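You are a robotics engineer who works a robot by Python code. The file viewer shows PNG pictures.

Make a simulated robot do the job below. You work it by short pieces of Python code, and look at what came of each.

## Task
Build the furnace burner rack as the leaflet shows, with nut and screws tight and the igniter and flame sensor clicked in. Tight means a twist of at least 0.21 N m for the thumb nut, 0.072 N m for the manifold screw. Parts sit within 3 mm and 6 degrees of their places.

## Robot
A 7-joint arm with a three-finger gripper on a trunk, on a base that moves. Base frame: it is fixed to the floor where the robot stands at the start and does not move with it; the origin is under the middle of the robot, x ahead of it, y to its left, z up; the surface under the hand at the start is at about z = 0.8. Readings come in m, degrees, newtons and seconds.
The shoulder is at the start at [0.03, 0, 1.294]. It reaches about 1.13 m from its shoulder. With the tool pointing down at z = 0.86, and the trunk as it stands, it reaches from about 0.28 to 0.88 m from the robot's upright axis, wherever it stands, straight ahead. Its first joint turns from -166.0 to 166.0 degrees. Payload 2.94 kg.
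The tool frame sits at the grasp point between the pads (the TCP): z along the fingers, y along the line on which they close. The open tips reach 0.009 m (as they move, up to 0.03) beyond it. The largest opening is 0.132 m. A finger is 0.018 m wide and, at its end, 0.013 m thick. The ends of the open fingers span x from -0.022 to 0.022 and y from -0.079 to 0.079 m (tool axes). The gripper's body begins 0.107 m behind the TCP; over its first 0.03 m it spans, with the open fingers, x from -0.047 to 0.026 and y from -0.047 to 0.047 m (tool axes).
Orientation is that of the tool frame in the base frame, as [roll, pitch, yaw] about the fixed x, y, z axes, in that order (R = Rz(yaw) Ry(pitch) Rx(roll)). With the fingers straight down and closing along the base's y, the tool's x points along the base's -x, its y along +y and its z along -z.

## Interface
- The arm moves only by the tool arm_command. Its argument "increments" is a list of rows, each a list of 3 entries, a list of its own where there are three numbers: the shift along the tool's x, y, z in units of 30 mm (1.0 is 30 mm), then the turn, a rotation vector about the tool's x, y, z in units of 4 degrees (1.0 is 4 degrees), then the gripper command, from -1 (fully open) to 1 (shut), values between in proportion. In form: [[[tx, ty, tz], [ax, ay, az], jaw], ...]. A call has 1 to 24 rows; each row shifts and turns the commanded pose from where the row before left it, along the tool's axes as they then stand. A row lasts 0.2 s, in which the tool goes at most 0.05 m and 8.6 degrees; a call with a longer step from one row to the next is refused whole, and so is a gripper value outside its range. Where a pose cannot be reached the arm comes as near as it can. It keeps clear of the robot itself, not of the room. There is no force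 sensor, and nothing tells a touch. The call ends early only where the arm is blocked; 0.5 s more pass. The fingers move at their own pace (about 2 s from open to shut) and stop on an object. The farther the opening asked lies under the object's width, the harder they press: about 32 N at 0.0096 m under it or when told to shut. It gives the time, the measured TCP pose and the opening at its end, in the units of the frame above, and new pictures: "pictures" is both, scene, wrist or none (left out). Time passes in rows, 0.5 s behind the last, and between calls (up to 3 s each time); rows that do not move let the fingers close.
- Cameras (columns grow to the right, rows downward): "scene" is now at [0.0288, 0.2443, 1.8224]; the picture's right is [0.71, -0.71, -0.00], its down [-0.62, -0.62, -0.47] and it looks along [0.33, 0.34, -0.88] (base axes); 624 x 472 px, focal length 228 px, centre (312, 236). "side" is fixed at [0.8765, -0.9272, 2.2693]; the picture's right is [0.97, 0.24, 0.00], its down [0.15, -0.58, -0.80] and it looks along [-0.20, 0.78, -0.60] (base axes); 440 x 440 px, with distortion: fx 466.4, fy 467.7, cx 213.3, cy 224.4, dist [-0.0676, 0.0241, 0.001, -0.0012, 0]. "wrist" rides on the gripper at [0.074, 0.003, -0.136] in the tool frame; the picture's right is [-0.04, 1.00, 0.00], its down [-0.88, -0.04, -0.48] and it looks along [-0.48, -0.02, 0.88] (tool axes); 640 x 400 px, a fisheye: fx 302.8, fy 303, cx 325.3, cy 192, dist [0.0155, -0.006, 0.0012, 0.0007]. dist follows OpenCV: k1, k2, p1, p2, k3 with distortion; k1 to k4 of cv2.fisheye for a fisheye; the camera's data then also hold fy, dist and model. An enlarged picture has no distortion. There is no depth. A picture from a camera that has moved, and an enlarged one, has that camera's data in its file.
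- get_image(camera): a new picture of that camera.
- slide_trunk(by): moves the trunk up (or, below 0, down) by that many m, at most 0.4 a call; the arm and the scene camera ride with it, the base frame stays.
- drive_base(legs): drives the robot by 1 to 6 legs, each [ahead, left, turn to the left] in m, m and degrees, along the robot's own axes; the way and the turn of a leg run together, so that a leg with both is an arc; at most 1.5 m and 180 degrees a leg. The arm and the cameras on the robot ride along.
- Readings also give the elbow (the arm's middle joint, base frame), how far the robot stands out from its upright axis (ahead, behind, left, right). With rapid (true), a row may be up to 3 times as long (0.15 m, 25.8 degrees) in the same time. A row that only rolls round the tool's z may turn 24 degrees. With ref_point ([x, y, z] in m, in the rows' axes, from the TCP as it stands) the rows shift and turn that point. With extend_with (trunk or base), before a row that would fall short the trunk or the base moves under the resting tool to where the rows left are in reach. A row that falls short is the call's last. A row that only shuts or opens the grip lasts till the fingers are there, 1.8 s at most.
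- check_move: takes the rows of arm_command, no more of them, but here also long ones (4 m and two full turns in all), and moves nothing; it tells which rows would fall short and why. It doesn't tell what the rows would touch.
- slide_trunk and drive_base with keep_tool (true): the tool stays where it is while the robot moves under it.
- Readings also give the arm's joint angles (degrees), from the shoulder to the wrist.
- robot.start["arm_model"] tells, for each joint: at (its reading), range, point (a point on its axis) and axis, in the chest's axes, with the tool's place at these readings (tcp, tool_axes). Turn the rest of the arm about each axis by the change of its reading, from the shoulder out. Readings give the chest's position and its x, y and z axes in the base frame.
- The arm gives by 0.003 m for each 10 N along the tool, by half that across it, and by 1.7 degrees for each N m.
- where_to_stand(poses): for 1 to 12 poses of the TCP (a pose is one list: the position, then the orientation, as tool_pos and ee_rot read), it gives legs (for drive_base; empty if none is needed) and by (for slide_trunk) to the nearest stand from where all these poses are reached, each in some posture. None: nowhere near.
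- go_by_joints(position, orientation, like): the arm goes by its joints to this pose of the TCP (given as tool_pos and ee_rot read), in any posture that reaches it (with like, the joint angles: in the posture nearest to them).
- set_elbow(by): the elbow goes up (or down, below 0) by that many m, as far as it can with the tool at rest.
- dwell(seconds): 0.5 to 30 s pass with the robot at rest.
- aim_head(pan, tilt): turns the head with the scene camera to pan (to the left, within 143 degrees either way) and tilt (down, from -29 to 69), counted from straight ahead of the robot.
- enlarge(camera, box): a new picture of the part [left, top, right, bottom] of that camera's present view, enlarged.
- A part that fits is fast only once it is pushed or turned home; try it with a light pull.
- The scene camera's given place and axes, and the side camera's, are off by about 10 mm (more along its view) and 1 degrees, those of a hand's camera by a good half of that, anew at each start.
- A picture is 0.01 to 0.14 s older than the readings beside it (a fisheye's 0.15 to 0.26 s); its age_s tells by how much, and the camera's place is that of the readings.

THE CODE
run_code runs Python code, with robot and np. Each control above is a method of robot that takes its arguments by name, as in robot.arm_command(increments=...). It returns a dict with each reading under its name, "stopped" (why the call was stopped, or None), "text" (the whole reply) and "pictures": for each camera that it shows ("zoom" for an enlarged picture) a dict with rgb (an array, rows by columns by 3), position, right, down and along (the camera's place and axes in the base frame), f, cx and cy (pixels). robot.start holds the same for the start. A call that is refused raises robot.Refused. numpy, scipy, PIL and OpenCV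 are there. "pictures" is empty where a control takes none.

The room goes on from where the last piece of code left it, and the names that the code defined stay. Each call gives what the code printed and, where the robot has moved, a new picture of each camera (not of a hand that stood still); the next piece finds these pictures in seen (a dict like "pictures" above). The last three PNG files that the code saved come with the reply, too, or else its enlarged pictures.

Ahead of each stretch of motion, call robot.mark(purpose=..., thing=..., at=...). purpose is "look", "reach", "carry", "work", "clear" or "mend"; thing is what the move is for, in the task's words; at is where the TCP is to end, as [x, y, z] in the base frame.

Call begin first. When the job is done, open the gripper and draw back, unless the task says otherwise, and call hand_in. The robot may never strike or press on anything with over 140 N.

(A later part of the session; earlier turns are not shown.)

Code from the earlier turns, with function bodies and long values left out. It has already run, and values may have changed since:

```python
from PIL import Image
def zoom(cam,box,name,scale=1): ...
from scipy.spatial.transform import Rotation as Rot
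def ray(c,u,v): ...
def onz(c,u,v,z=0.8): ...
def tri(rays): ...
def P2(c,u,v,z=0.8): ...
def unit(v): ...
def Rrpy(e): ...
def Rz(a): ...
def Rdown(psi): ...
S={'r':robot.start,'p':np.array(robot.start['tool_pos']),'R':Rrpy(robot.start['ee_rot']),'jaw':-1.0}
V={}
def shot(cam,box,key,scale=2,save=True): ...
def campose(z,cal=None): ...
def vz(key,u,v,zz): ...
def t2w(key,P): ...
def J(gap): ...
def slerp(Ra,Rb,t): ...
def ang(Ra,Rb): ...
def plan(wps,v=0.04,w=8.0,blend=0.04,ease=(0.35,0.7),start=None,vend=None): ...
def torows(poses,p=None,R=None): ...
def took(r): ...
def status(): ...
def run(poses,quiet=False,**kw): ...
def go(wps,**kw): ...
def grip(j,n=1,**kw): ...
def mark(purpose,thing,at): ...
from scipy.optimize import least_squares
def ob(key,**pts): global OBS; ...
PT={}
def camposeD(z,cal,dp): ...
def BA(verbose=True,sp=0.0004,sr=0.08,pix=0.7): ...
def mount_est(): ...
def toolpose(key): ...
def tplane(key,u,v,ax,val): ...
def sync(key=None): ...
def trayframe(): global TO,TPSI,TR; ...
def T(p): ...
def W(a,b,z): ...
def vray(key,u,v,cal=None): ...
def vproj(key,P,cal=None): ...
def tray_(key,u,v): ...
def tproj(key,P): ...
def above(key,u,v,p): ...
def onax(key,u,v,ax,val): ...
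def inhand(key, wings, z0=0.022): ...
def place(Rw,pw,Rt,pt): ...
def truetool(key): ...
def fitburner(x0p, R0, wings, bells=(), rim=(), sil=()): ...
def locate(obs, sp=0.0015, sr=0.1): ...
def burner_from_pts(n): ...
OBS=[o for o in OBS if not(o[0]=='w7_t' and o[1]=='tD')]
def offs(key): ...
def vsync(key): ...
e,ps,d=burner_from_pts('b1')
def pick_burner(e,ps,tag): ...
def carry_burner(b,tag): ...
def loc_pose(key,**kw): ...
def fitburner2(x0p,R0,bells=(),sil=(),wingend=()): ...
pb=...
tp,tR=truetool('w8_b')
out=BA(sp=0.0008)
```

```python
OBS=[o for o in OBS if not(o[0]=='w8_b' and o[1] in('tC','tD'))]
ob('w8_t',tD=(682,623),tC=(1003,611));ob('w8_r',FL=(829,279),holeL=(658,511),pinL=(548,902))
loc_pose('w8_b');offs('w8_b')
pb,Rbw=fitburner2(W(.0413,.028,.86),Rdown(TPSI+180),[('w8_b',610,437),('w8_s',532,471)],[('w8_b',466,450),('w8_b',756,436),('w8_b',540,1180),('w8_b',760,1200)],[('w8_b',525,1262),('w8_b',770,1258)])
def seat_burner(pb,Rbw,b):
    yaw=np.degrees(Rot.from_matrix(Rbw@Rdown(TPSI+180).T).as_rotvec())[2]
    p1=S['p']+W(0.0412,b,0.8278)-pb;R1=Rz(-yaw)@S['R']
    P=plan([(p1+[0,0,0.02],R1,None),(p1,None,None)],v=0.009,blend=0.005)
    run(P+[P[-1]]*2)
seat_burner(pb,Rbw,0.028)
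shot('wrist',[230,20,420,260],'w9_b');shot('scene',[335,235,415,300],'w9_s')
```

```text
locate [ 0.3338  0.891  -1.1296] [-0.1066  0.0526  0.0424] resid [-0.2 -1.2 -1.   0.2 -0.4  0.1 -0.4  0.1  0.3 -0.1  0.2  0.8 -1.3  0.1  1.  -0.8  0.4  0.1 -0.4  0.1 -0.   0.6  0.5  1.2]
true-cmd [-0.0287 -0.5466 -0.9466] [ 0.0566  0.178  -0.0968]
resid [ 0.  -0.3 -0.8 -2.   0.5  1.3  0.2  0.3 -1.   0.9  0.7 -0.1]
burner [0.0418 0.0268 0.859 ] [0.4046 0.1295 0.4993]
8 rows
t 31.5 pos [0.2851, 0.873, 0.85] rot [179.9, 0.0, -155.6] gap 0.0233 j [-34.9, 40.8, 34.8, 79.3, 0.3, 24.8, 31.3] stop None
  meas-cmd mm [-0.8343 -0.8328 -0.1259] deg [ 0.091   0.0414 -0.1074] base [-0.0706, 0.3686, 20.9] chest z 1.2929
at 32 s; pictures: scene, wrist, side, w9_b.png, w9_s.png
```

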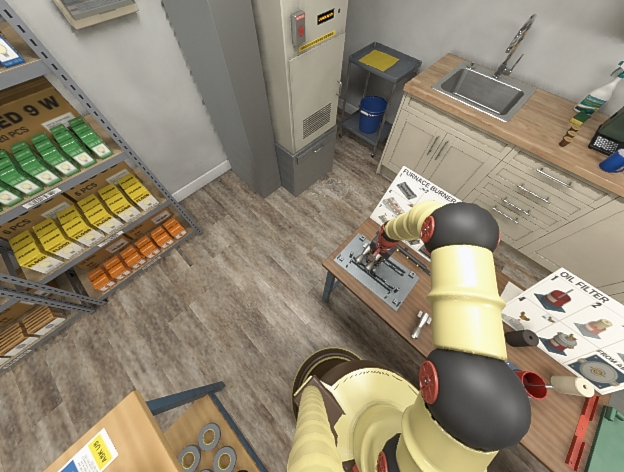

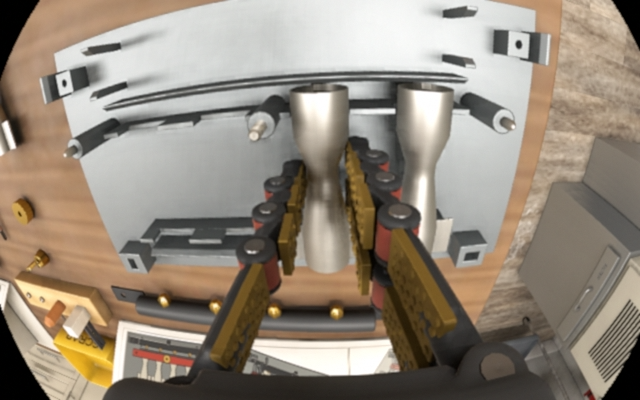

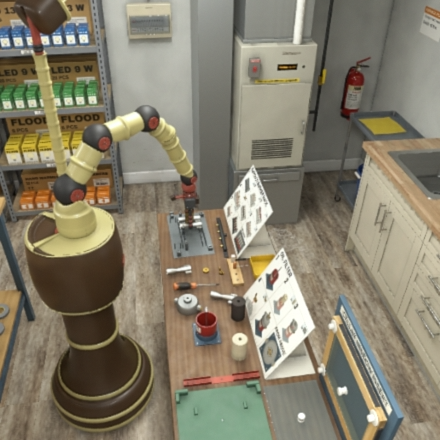

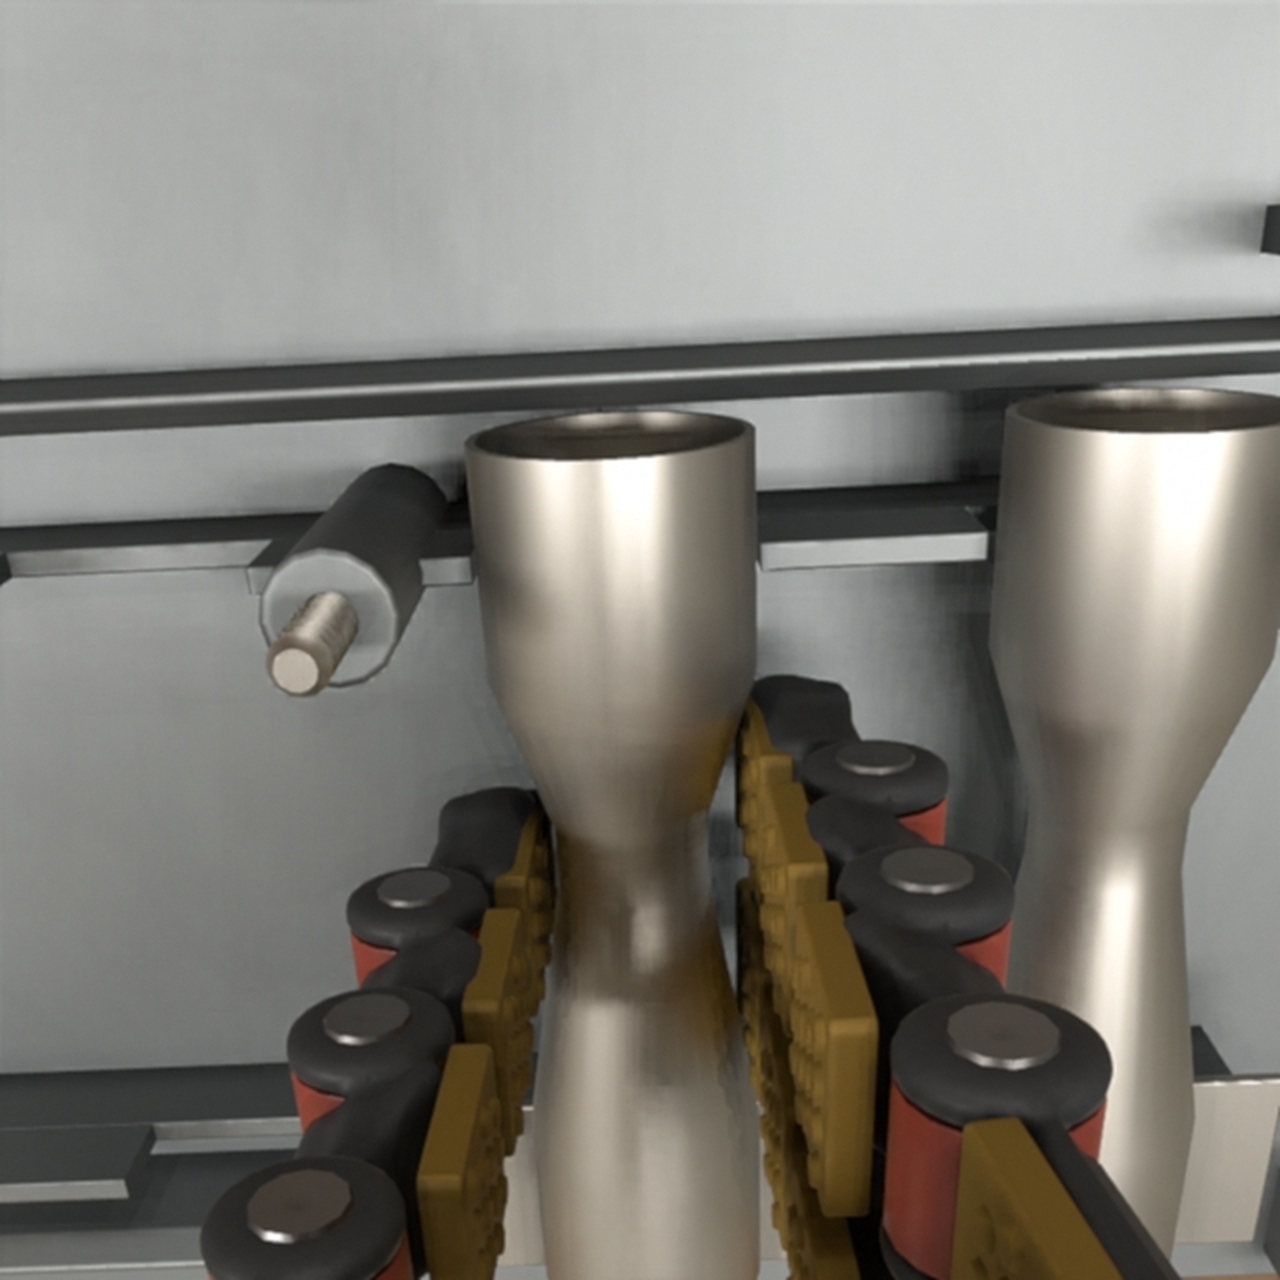

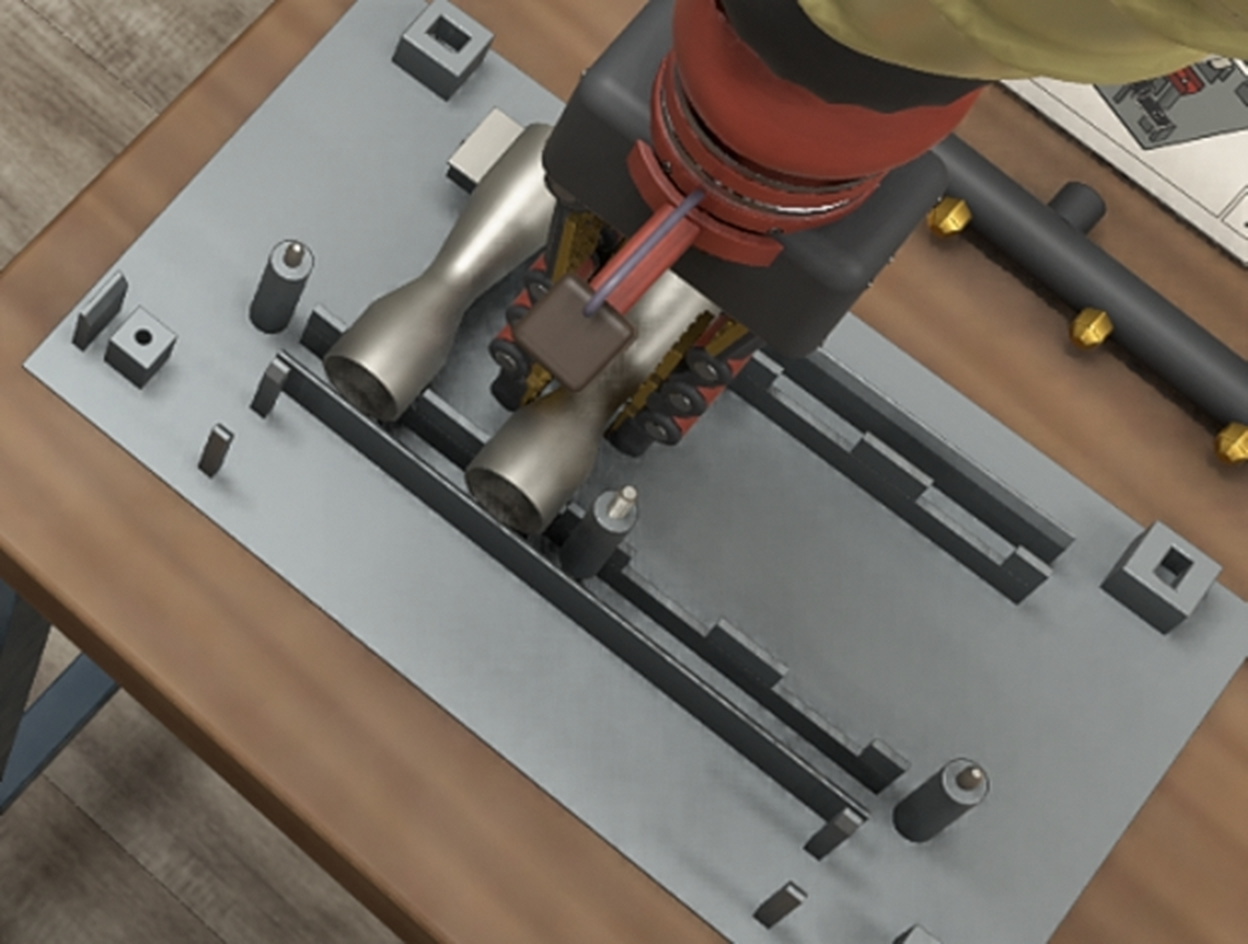

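```python
def fetch_burner(n):
    e,ps,d=burner_from_pts(n);g=e-0.0575*d;g[2]=0.834
    p0=S['p'].copy();mark('clear','burner',p0+[0,0,0.05])
    grip(J(0.034),quiet=True)
    mark('reach','burner',g)
    P=plan([(np.r_[p0[:2],0.915],None,None),(np.r_[g[:2],0.915],Rdown(ps),J(0.046)),(g+[0,0,0.012],None,J(0.042))],v=0.04,blend=0.03)
    P+=[(g+[0,0,0.004],Rdown(ps),J(0.042)),(g,Rdown(ps),J(0.042)),(g,Rdown(ps),J(0.042)),(g,Rdown(ps),J(0.015)),(g,Rdown(ps),J(0.015))]
    run(P)
fetch_burner('b3')
shot('wrist',[0,100,240,400],'w10_l',save=False)
if 0.021<S['r']['finger_gap']<0.026:
    carry_burner(-0.028,'w10')
    shot('wrist',[420,0,640,220],'w10_r')
```

```text
23 rows
t 38.6 pos [0.5647, 0.4467, 0.8342] rot [179.9, -0.2, 178.5] gap 0.024 j [15.1, 44.5, 34.2, 74.7, 0.3, 26.4, 7.2] stop None
  meas-cmd mm [-0.3792 -0.4975  0.2   ] deg [ 0.1048  0.1975 -0.2199] base [-0.0706, 0.3687, 20.9] chest z 1.2935
18 rows
t 43.2 pos [0.3101, 0.8203, 0.8809] rot [179.9, 0.1, -154.7] gap 0.024 j [-30.0, 33.7, 37.5, 84.5, 0.2, 23.8, 25.7] stop None
  meas-cmd mm [-0.596 -1.753 -0.4  ] deg [ 0.133  -0.048   0.2876] base [-0.0706, 0.3687, 20.9] chest z 1.2951
at 43 s; pictures: scene, wrist, side, w10_l.png, w10_s.png, w10_r.png
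```

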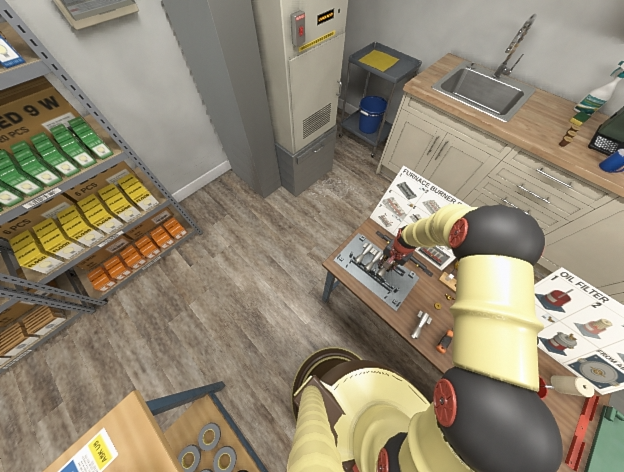

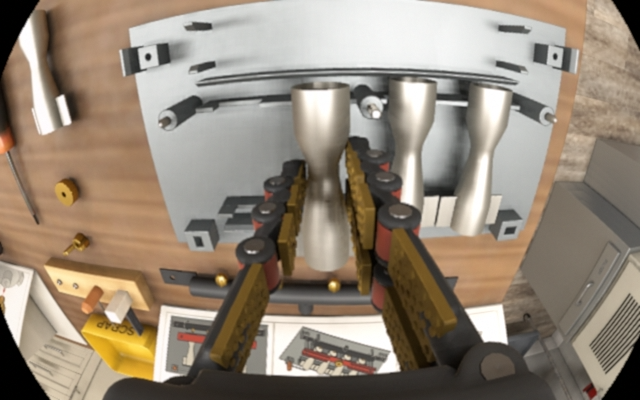

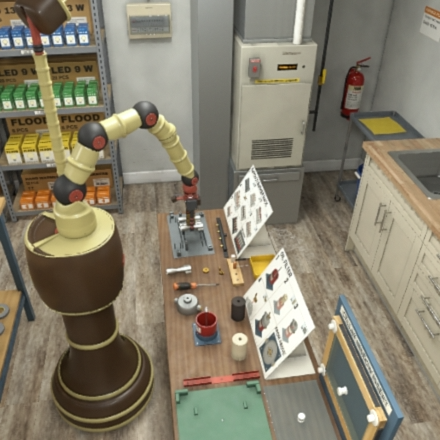

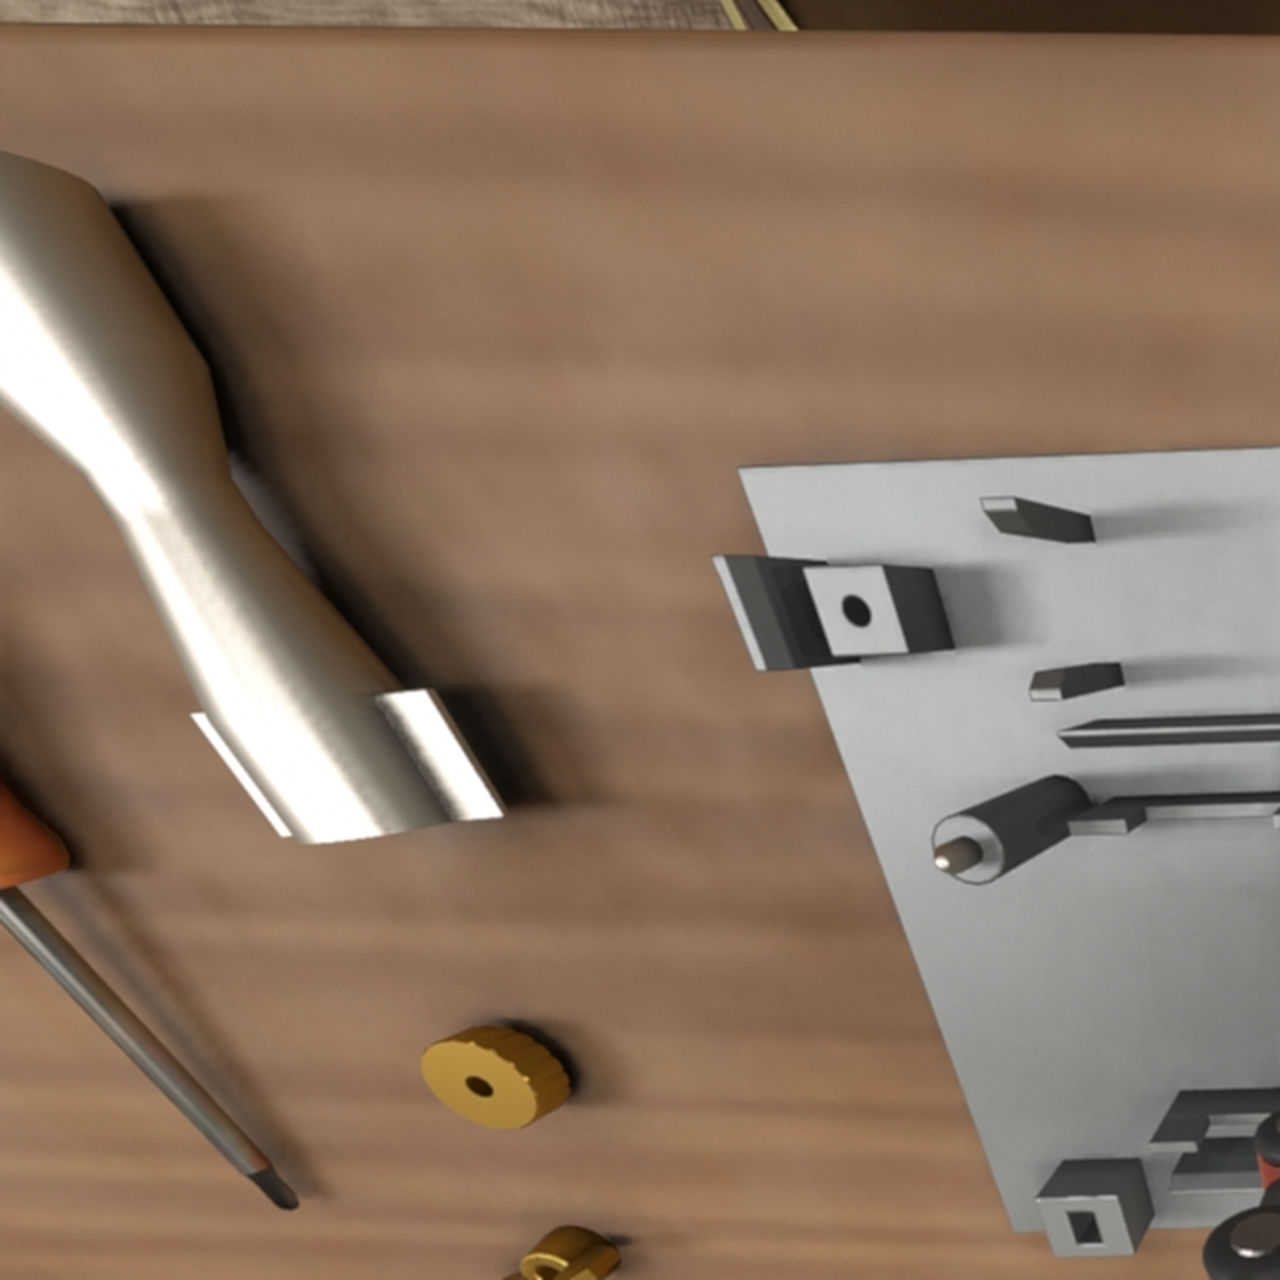

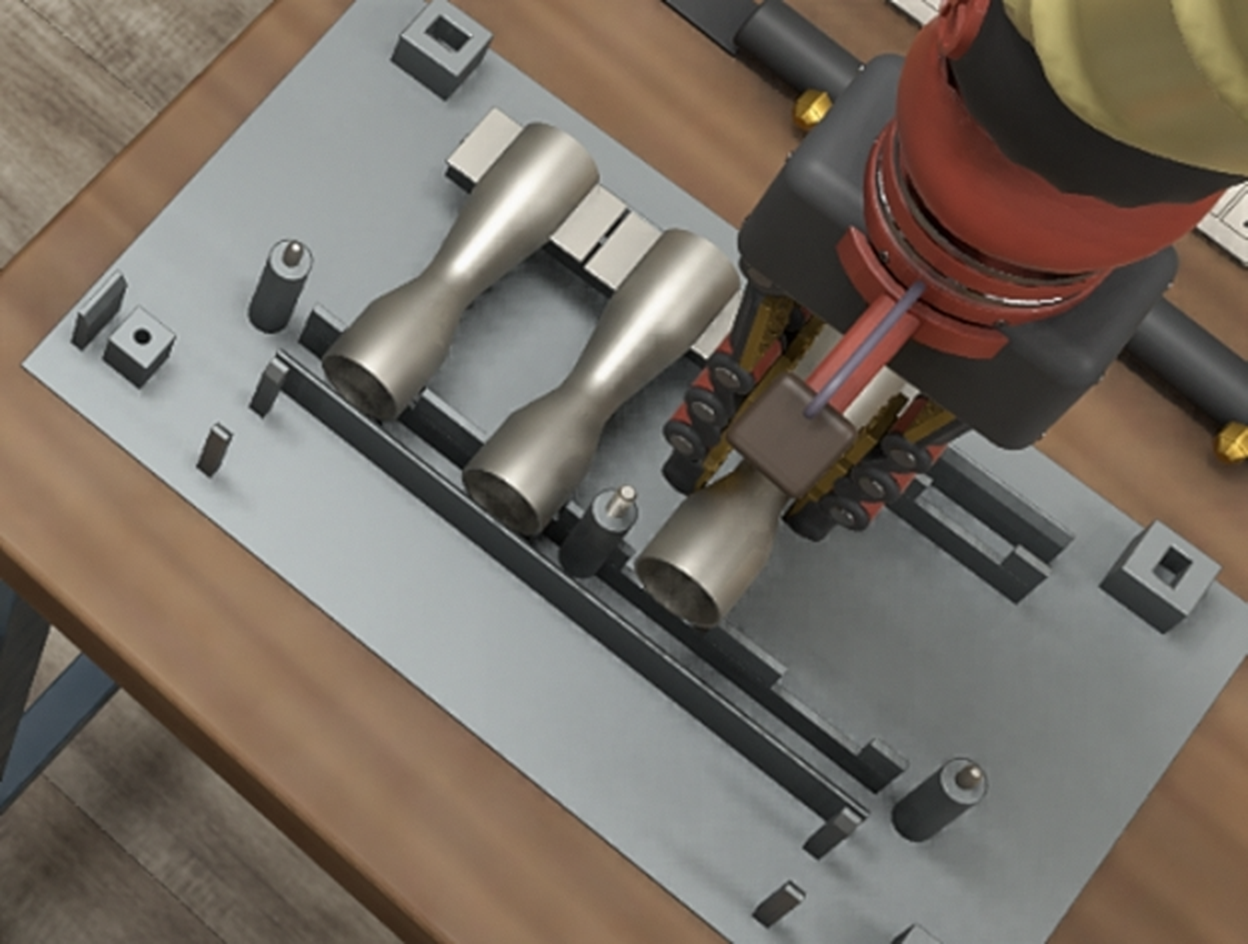

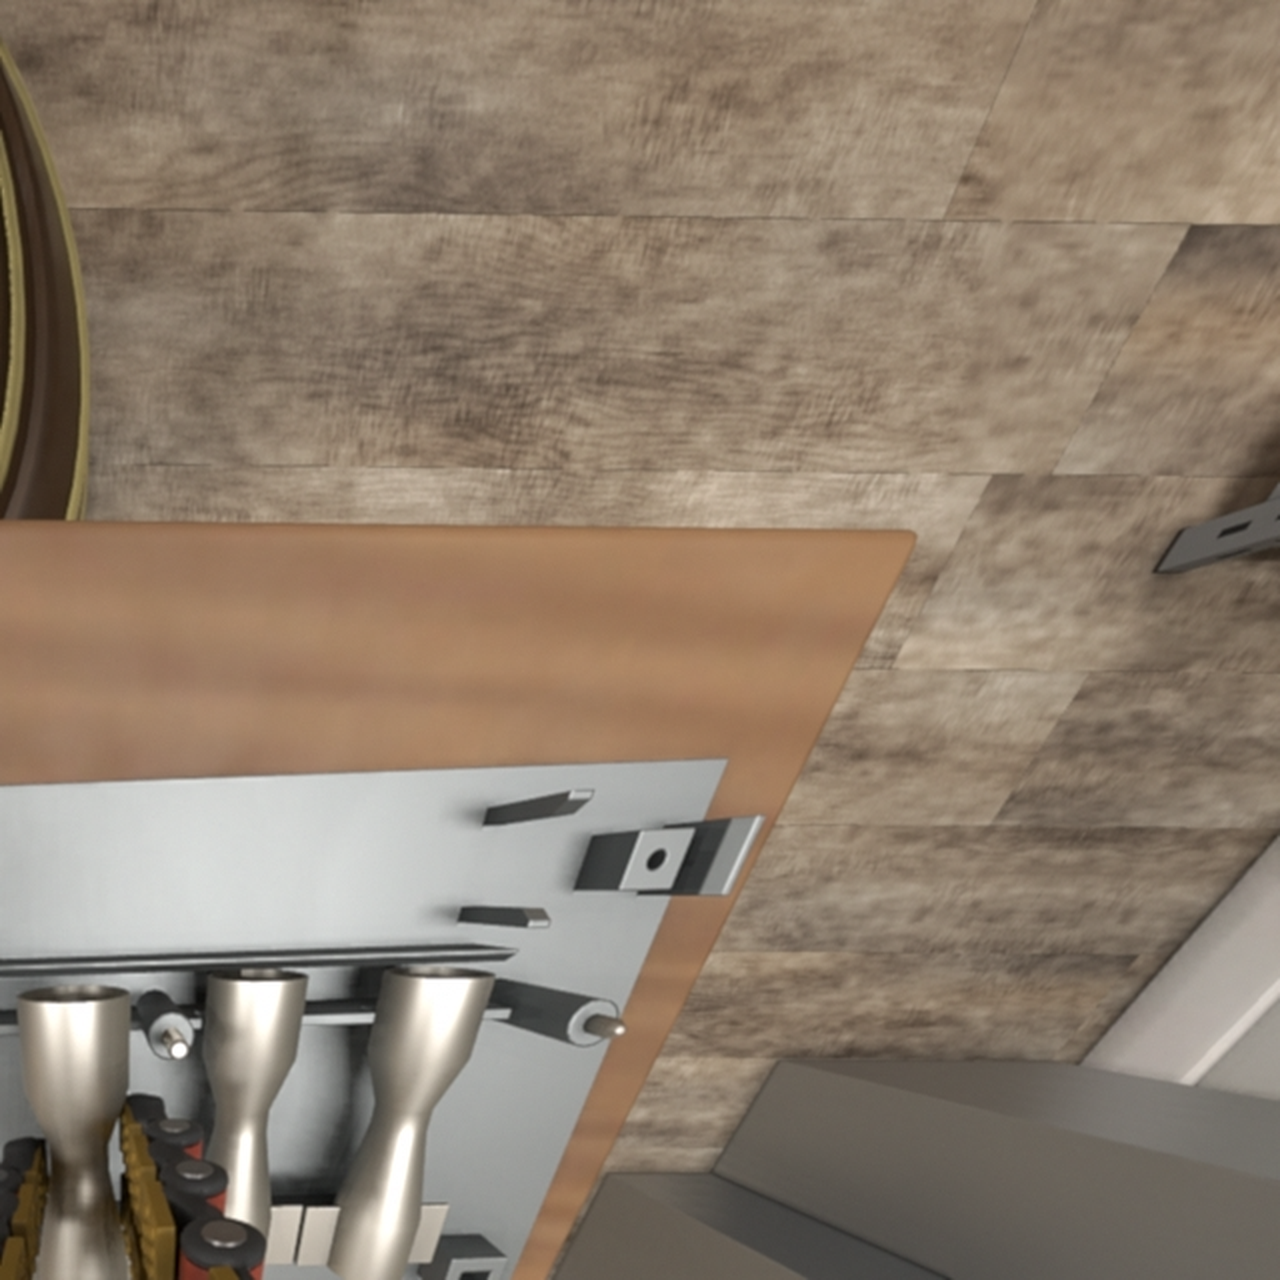

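View /workdir/runs/start0/w10_b.png

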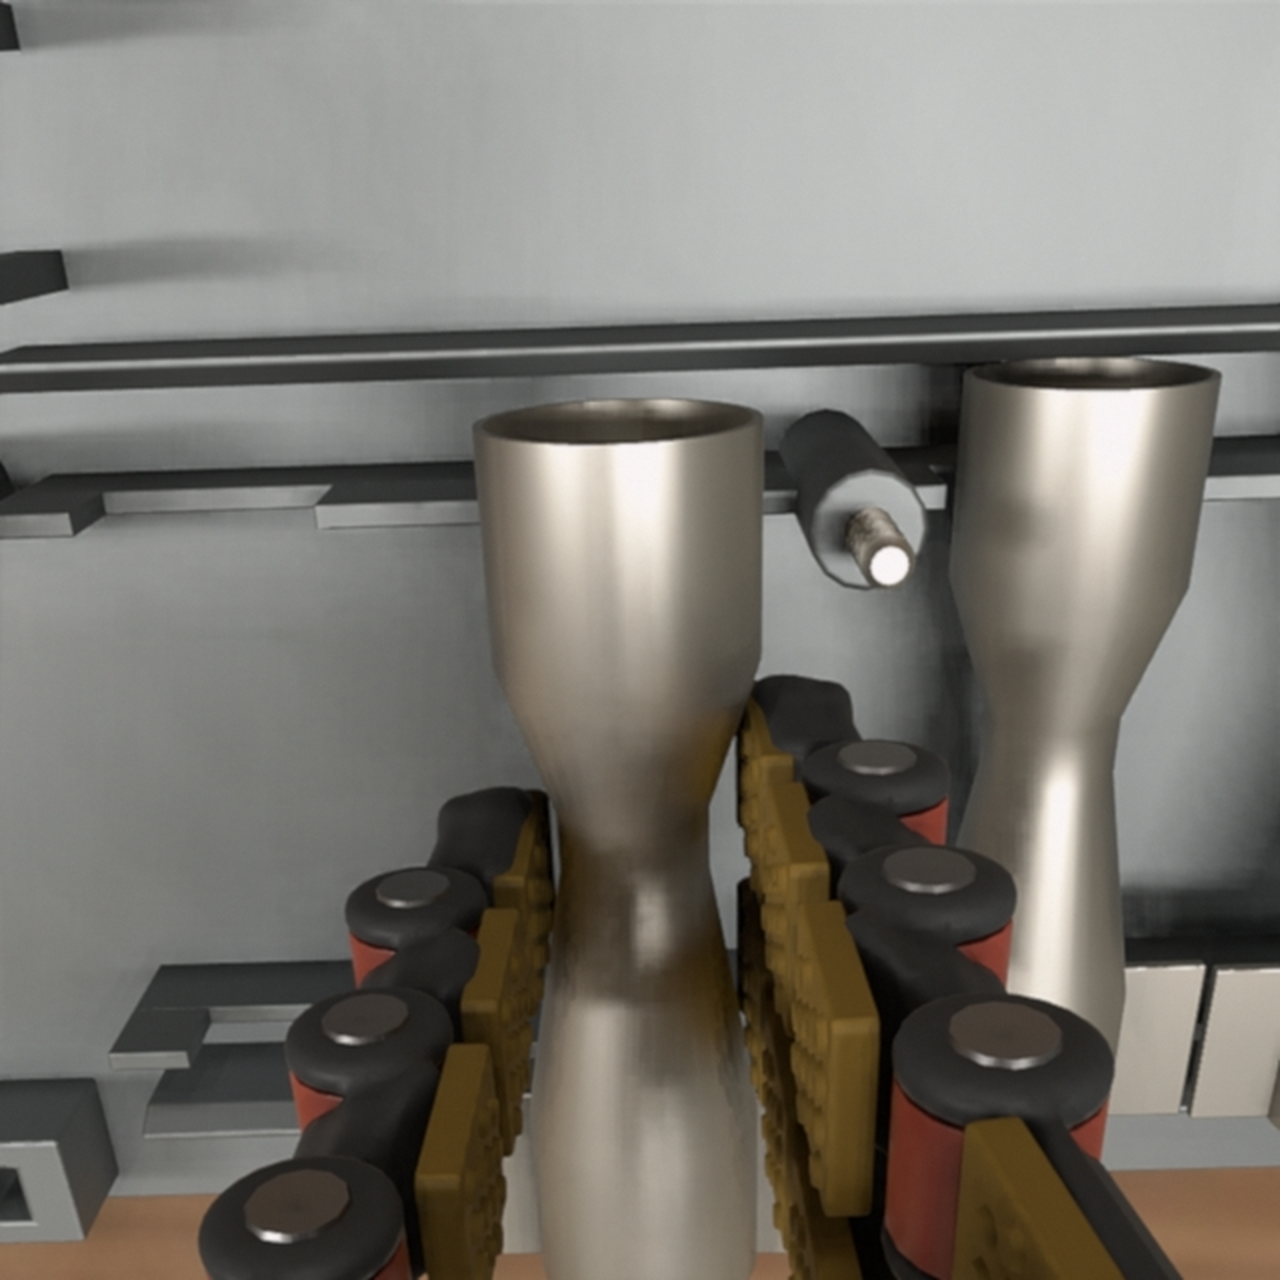

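```python
ob('w10_b',stud=(889,566),fB=(316,506))
ob('w10_l',FR=(738,467),holeR=(856,610),pinR=(941,862),nut=(480,1086),b2B=(503,816),b2D=(430,689),sdTip=(298,1207))
ob('w10_r',FL=(727,759),holeL=(655,860),pinL=(622,1028),stud=(178,1050))
ob('w10_s',FL=(21,365),holeL=(143,337),stud=(627,492),pinR=(974,771),pinL=(295,246),sockL=(445,34))
loc_pose('w10_b');loc_pose('w10_s');offs('w10_b')
pb,Rbw=fitburner2(W(.0413,-.028,.86),Rdown(TPSI+180),[('w10_b',619,422),('w10_s',679,592)],[('w10_b',474,432),('w10_b',764,420),('w10_b',535,1180),('w10_b',757,1200)],[('w10_b',525,1253),('w10_b',770,1252)])
```

```text
locate [-0.8948  0.9538  0.3823] [-0.0417 -0.0534  0.0699] resid [ 0.9 -1.4 -1.7 -0.7 -0.1  1.3  0.6  0.3 -0.   0.5  0.2  0.   1.5 -0.1 -1.8  0.4 -0.4 -0.1  0.1  0.2  0.5  0.1 -1.   1.5  1.1 -0.1]
locate [-0.1069 -0.107   0.3512] [-0.0054 -0.0041 -0.0237] resid [ 0.  -0.4 -0.9 -0.3 -0.5 -0.2  0.6  0.   0.1  0.7  0.7  0.3]
true-cmd [-1.1382 -0.1377 -0.26  ] [ 0.1081 -0.1108  0.2657]
resid [-0.5 -0.3 -1.7 -2.3 -0.   0.5  0.9  1.  -1.1  0.7  0.7  0. ]
burner [ 0.0395 -0.0285  0.86  ] [ 0.398  -0.0513  0.0139]
at 43 s; pictures: none, as the robot has not moved
```

```python
seat_burner(pb,Rbw,-0.028)
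shot('wrist',[230,20,420,260],'w11_b',scale=1.5)
```

```text
8 rows
t 44.9 pos [0.3116, 0.8215, 0.8517] rot [179.9, 0.0, -154.7] gap 0.024 j [-29.9, 37.4, 38.0, 82.1, 0.3, 22.2, 25.5] stop None
  meas-cmd mm [-0.4149 -1.682   2.6075] deg [0.0905 0.0425 0.3014] base [-0.0706, 0.3687, 20.9] chest z 1.2923
at 45 s; pictures: scene, wrist, side, w11_b.png
```

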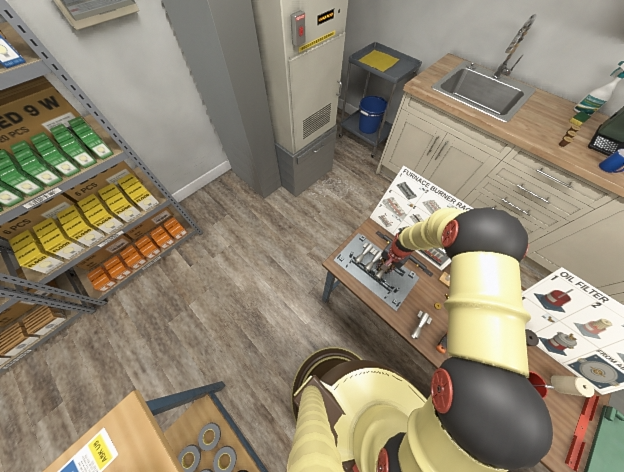

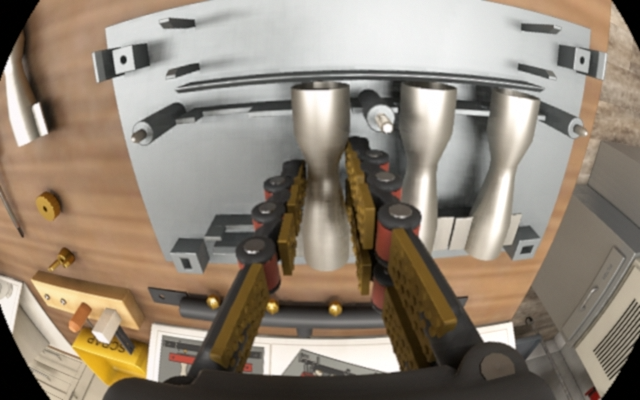

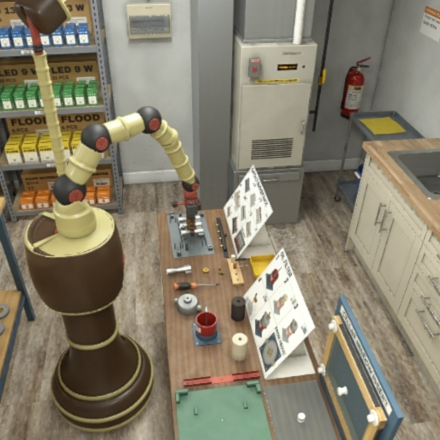

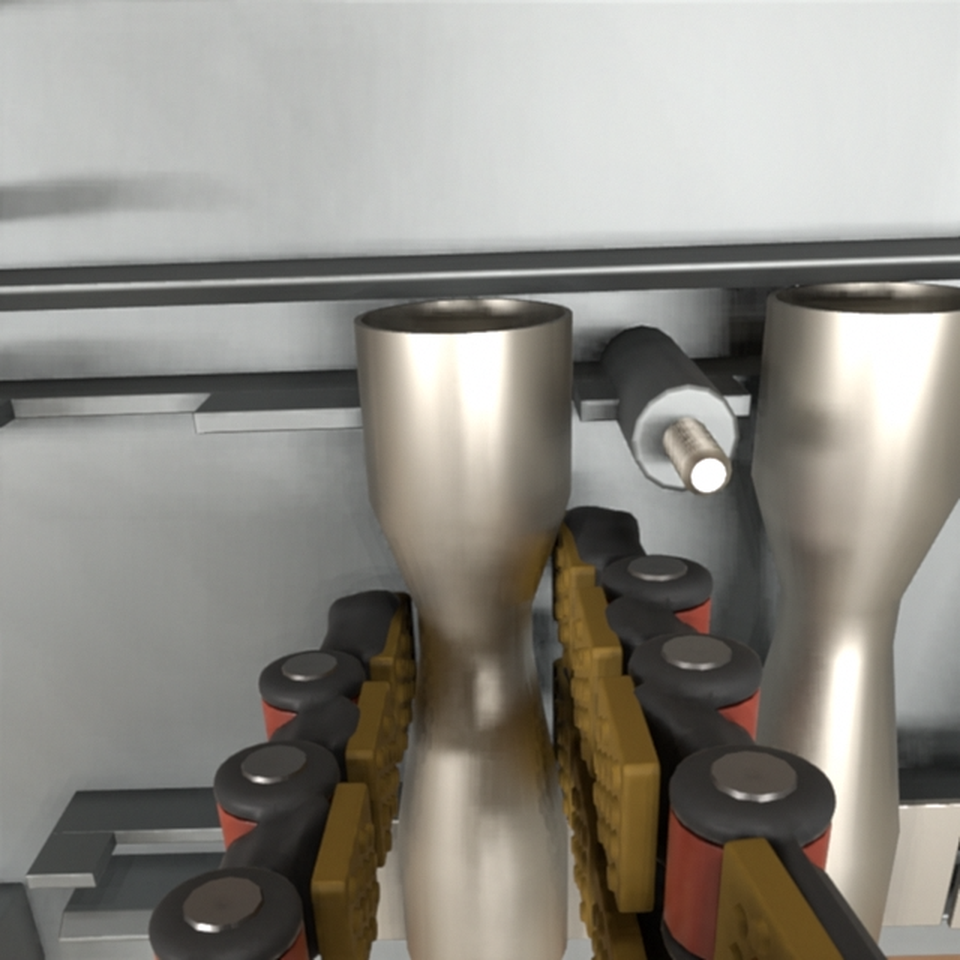

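```python
tp0,tR0=truetool('w10_b');cb=tR0.T@(pb-tp0)
shot('wrist',[40,0,260,220],'w11_l')
locate([('w11_b','stud',709,474),('w11_b','fB',194,413)]);tp,tR=offs('w11_b');print(T(tp+tR@cb))
```

```text
locate [-0.4115 -0.823   1.4015] [-0.0149  0.0013 -0.0089] resid [ 0.2  0.1 -0.2 -0.1]
true-cmd [-1.1035 -0.8157  2.0462] [0.1793 0.0195 0.3333]
[ 0.0409 -0.0286  0.8301]
at 45 s; pictures: w11_l.png
```

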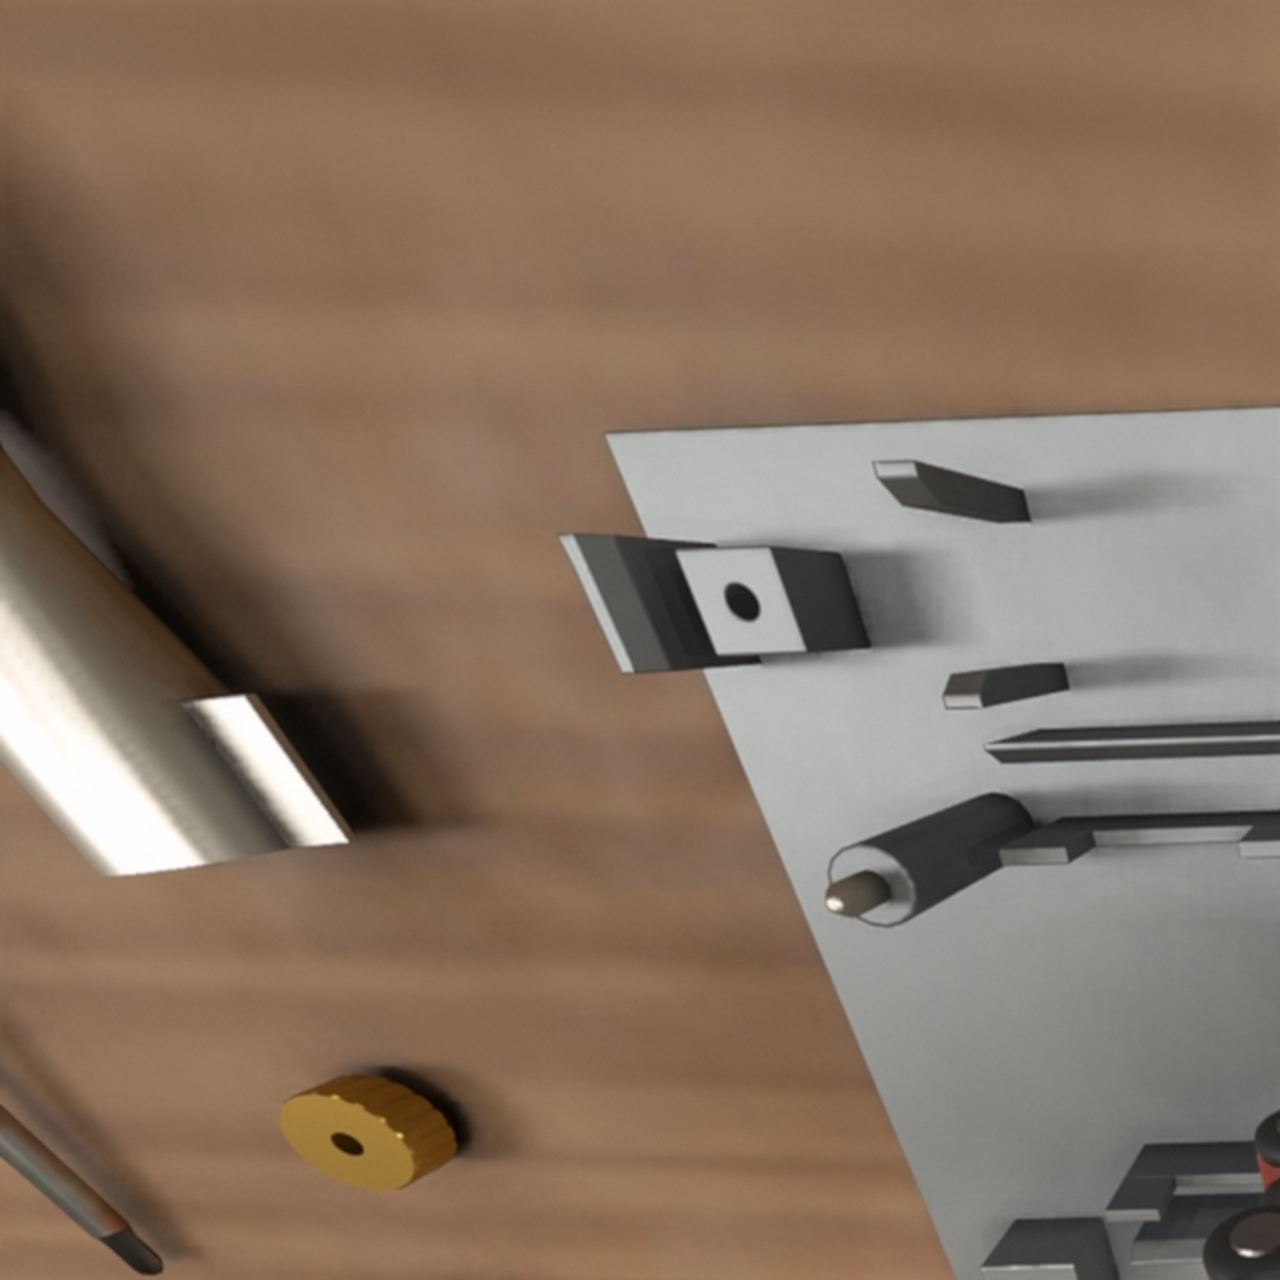

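```python
ob('w11_b',stud=(709,474),fB=(194,413));ob('w11_l',FR=(607,433),holeR=(743,601),pinR=(833,904),nut=(347,1144),b2B=(352,842),b2D=(250,695))
run([(S['p']-[0,0,0.0015],S['R'],S['jaw'])],quiet=True)
fetch_burner('b2')
if 0.021<S['r']['finger_gap']<0.026:
    carry_burner(-0.084,'w12')
    shot('wrist',[420,0,640,220],'w12_r',save=False)
    Image.open('w12_b.png').save('w12_b.png')
```

```text
17 rows
t 50.7 pos [0.3268, 0.5528, 0.8326] rot [179.9, 0.0, -151.4] gap 0.0235 j [-3.6, 27.1, 47.6, 100.7, 2.2, 4.3, -6.0] stop None
  meas-cmd mm [-0.8976 -1.7186 -1.4   ] deg [0.0879 0.0477 0.1754] base [-0.0706, 0.3687, 20.9] chest z 1.2924
12 rows
t 53.2 pos [0.3334, 0.7705, 0.8801] rot [179.9, -0.1, -154.8] gap 0.0235 j [-24.8, 32.4, 37.5, 88.3, 0.3, 21.4, 20.5] stop None
  meas-cmd mm [-0.9737 -0.8049 -1.2   ] deg [0.0481 0.133  0.1874] base [-0.0706, 0.3686, 20.9] chest z 1.2946
at 53 s; pictures: scene, wrist, side, w12_l.png, w12_s.png, w12_b.png
```

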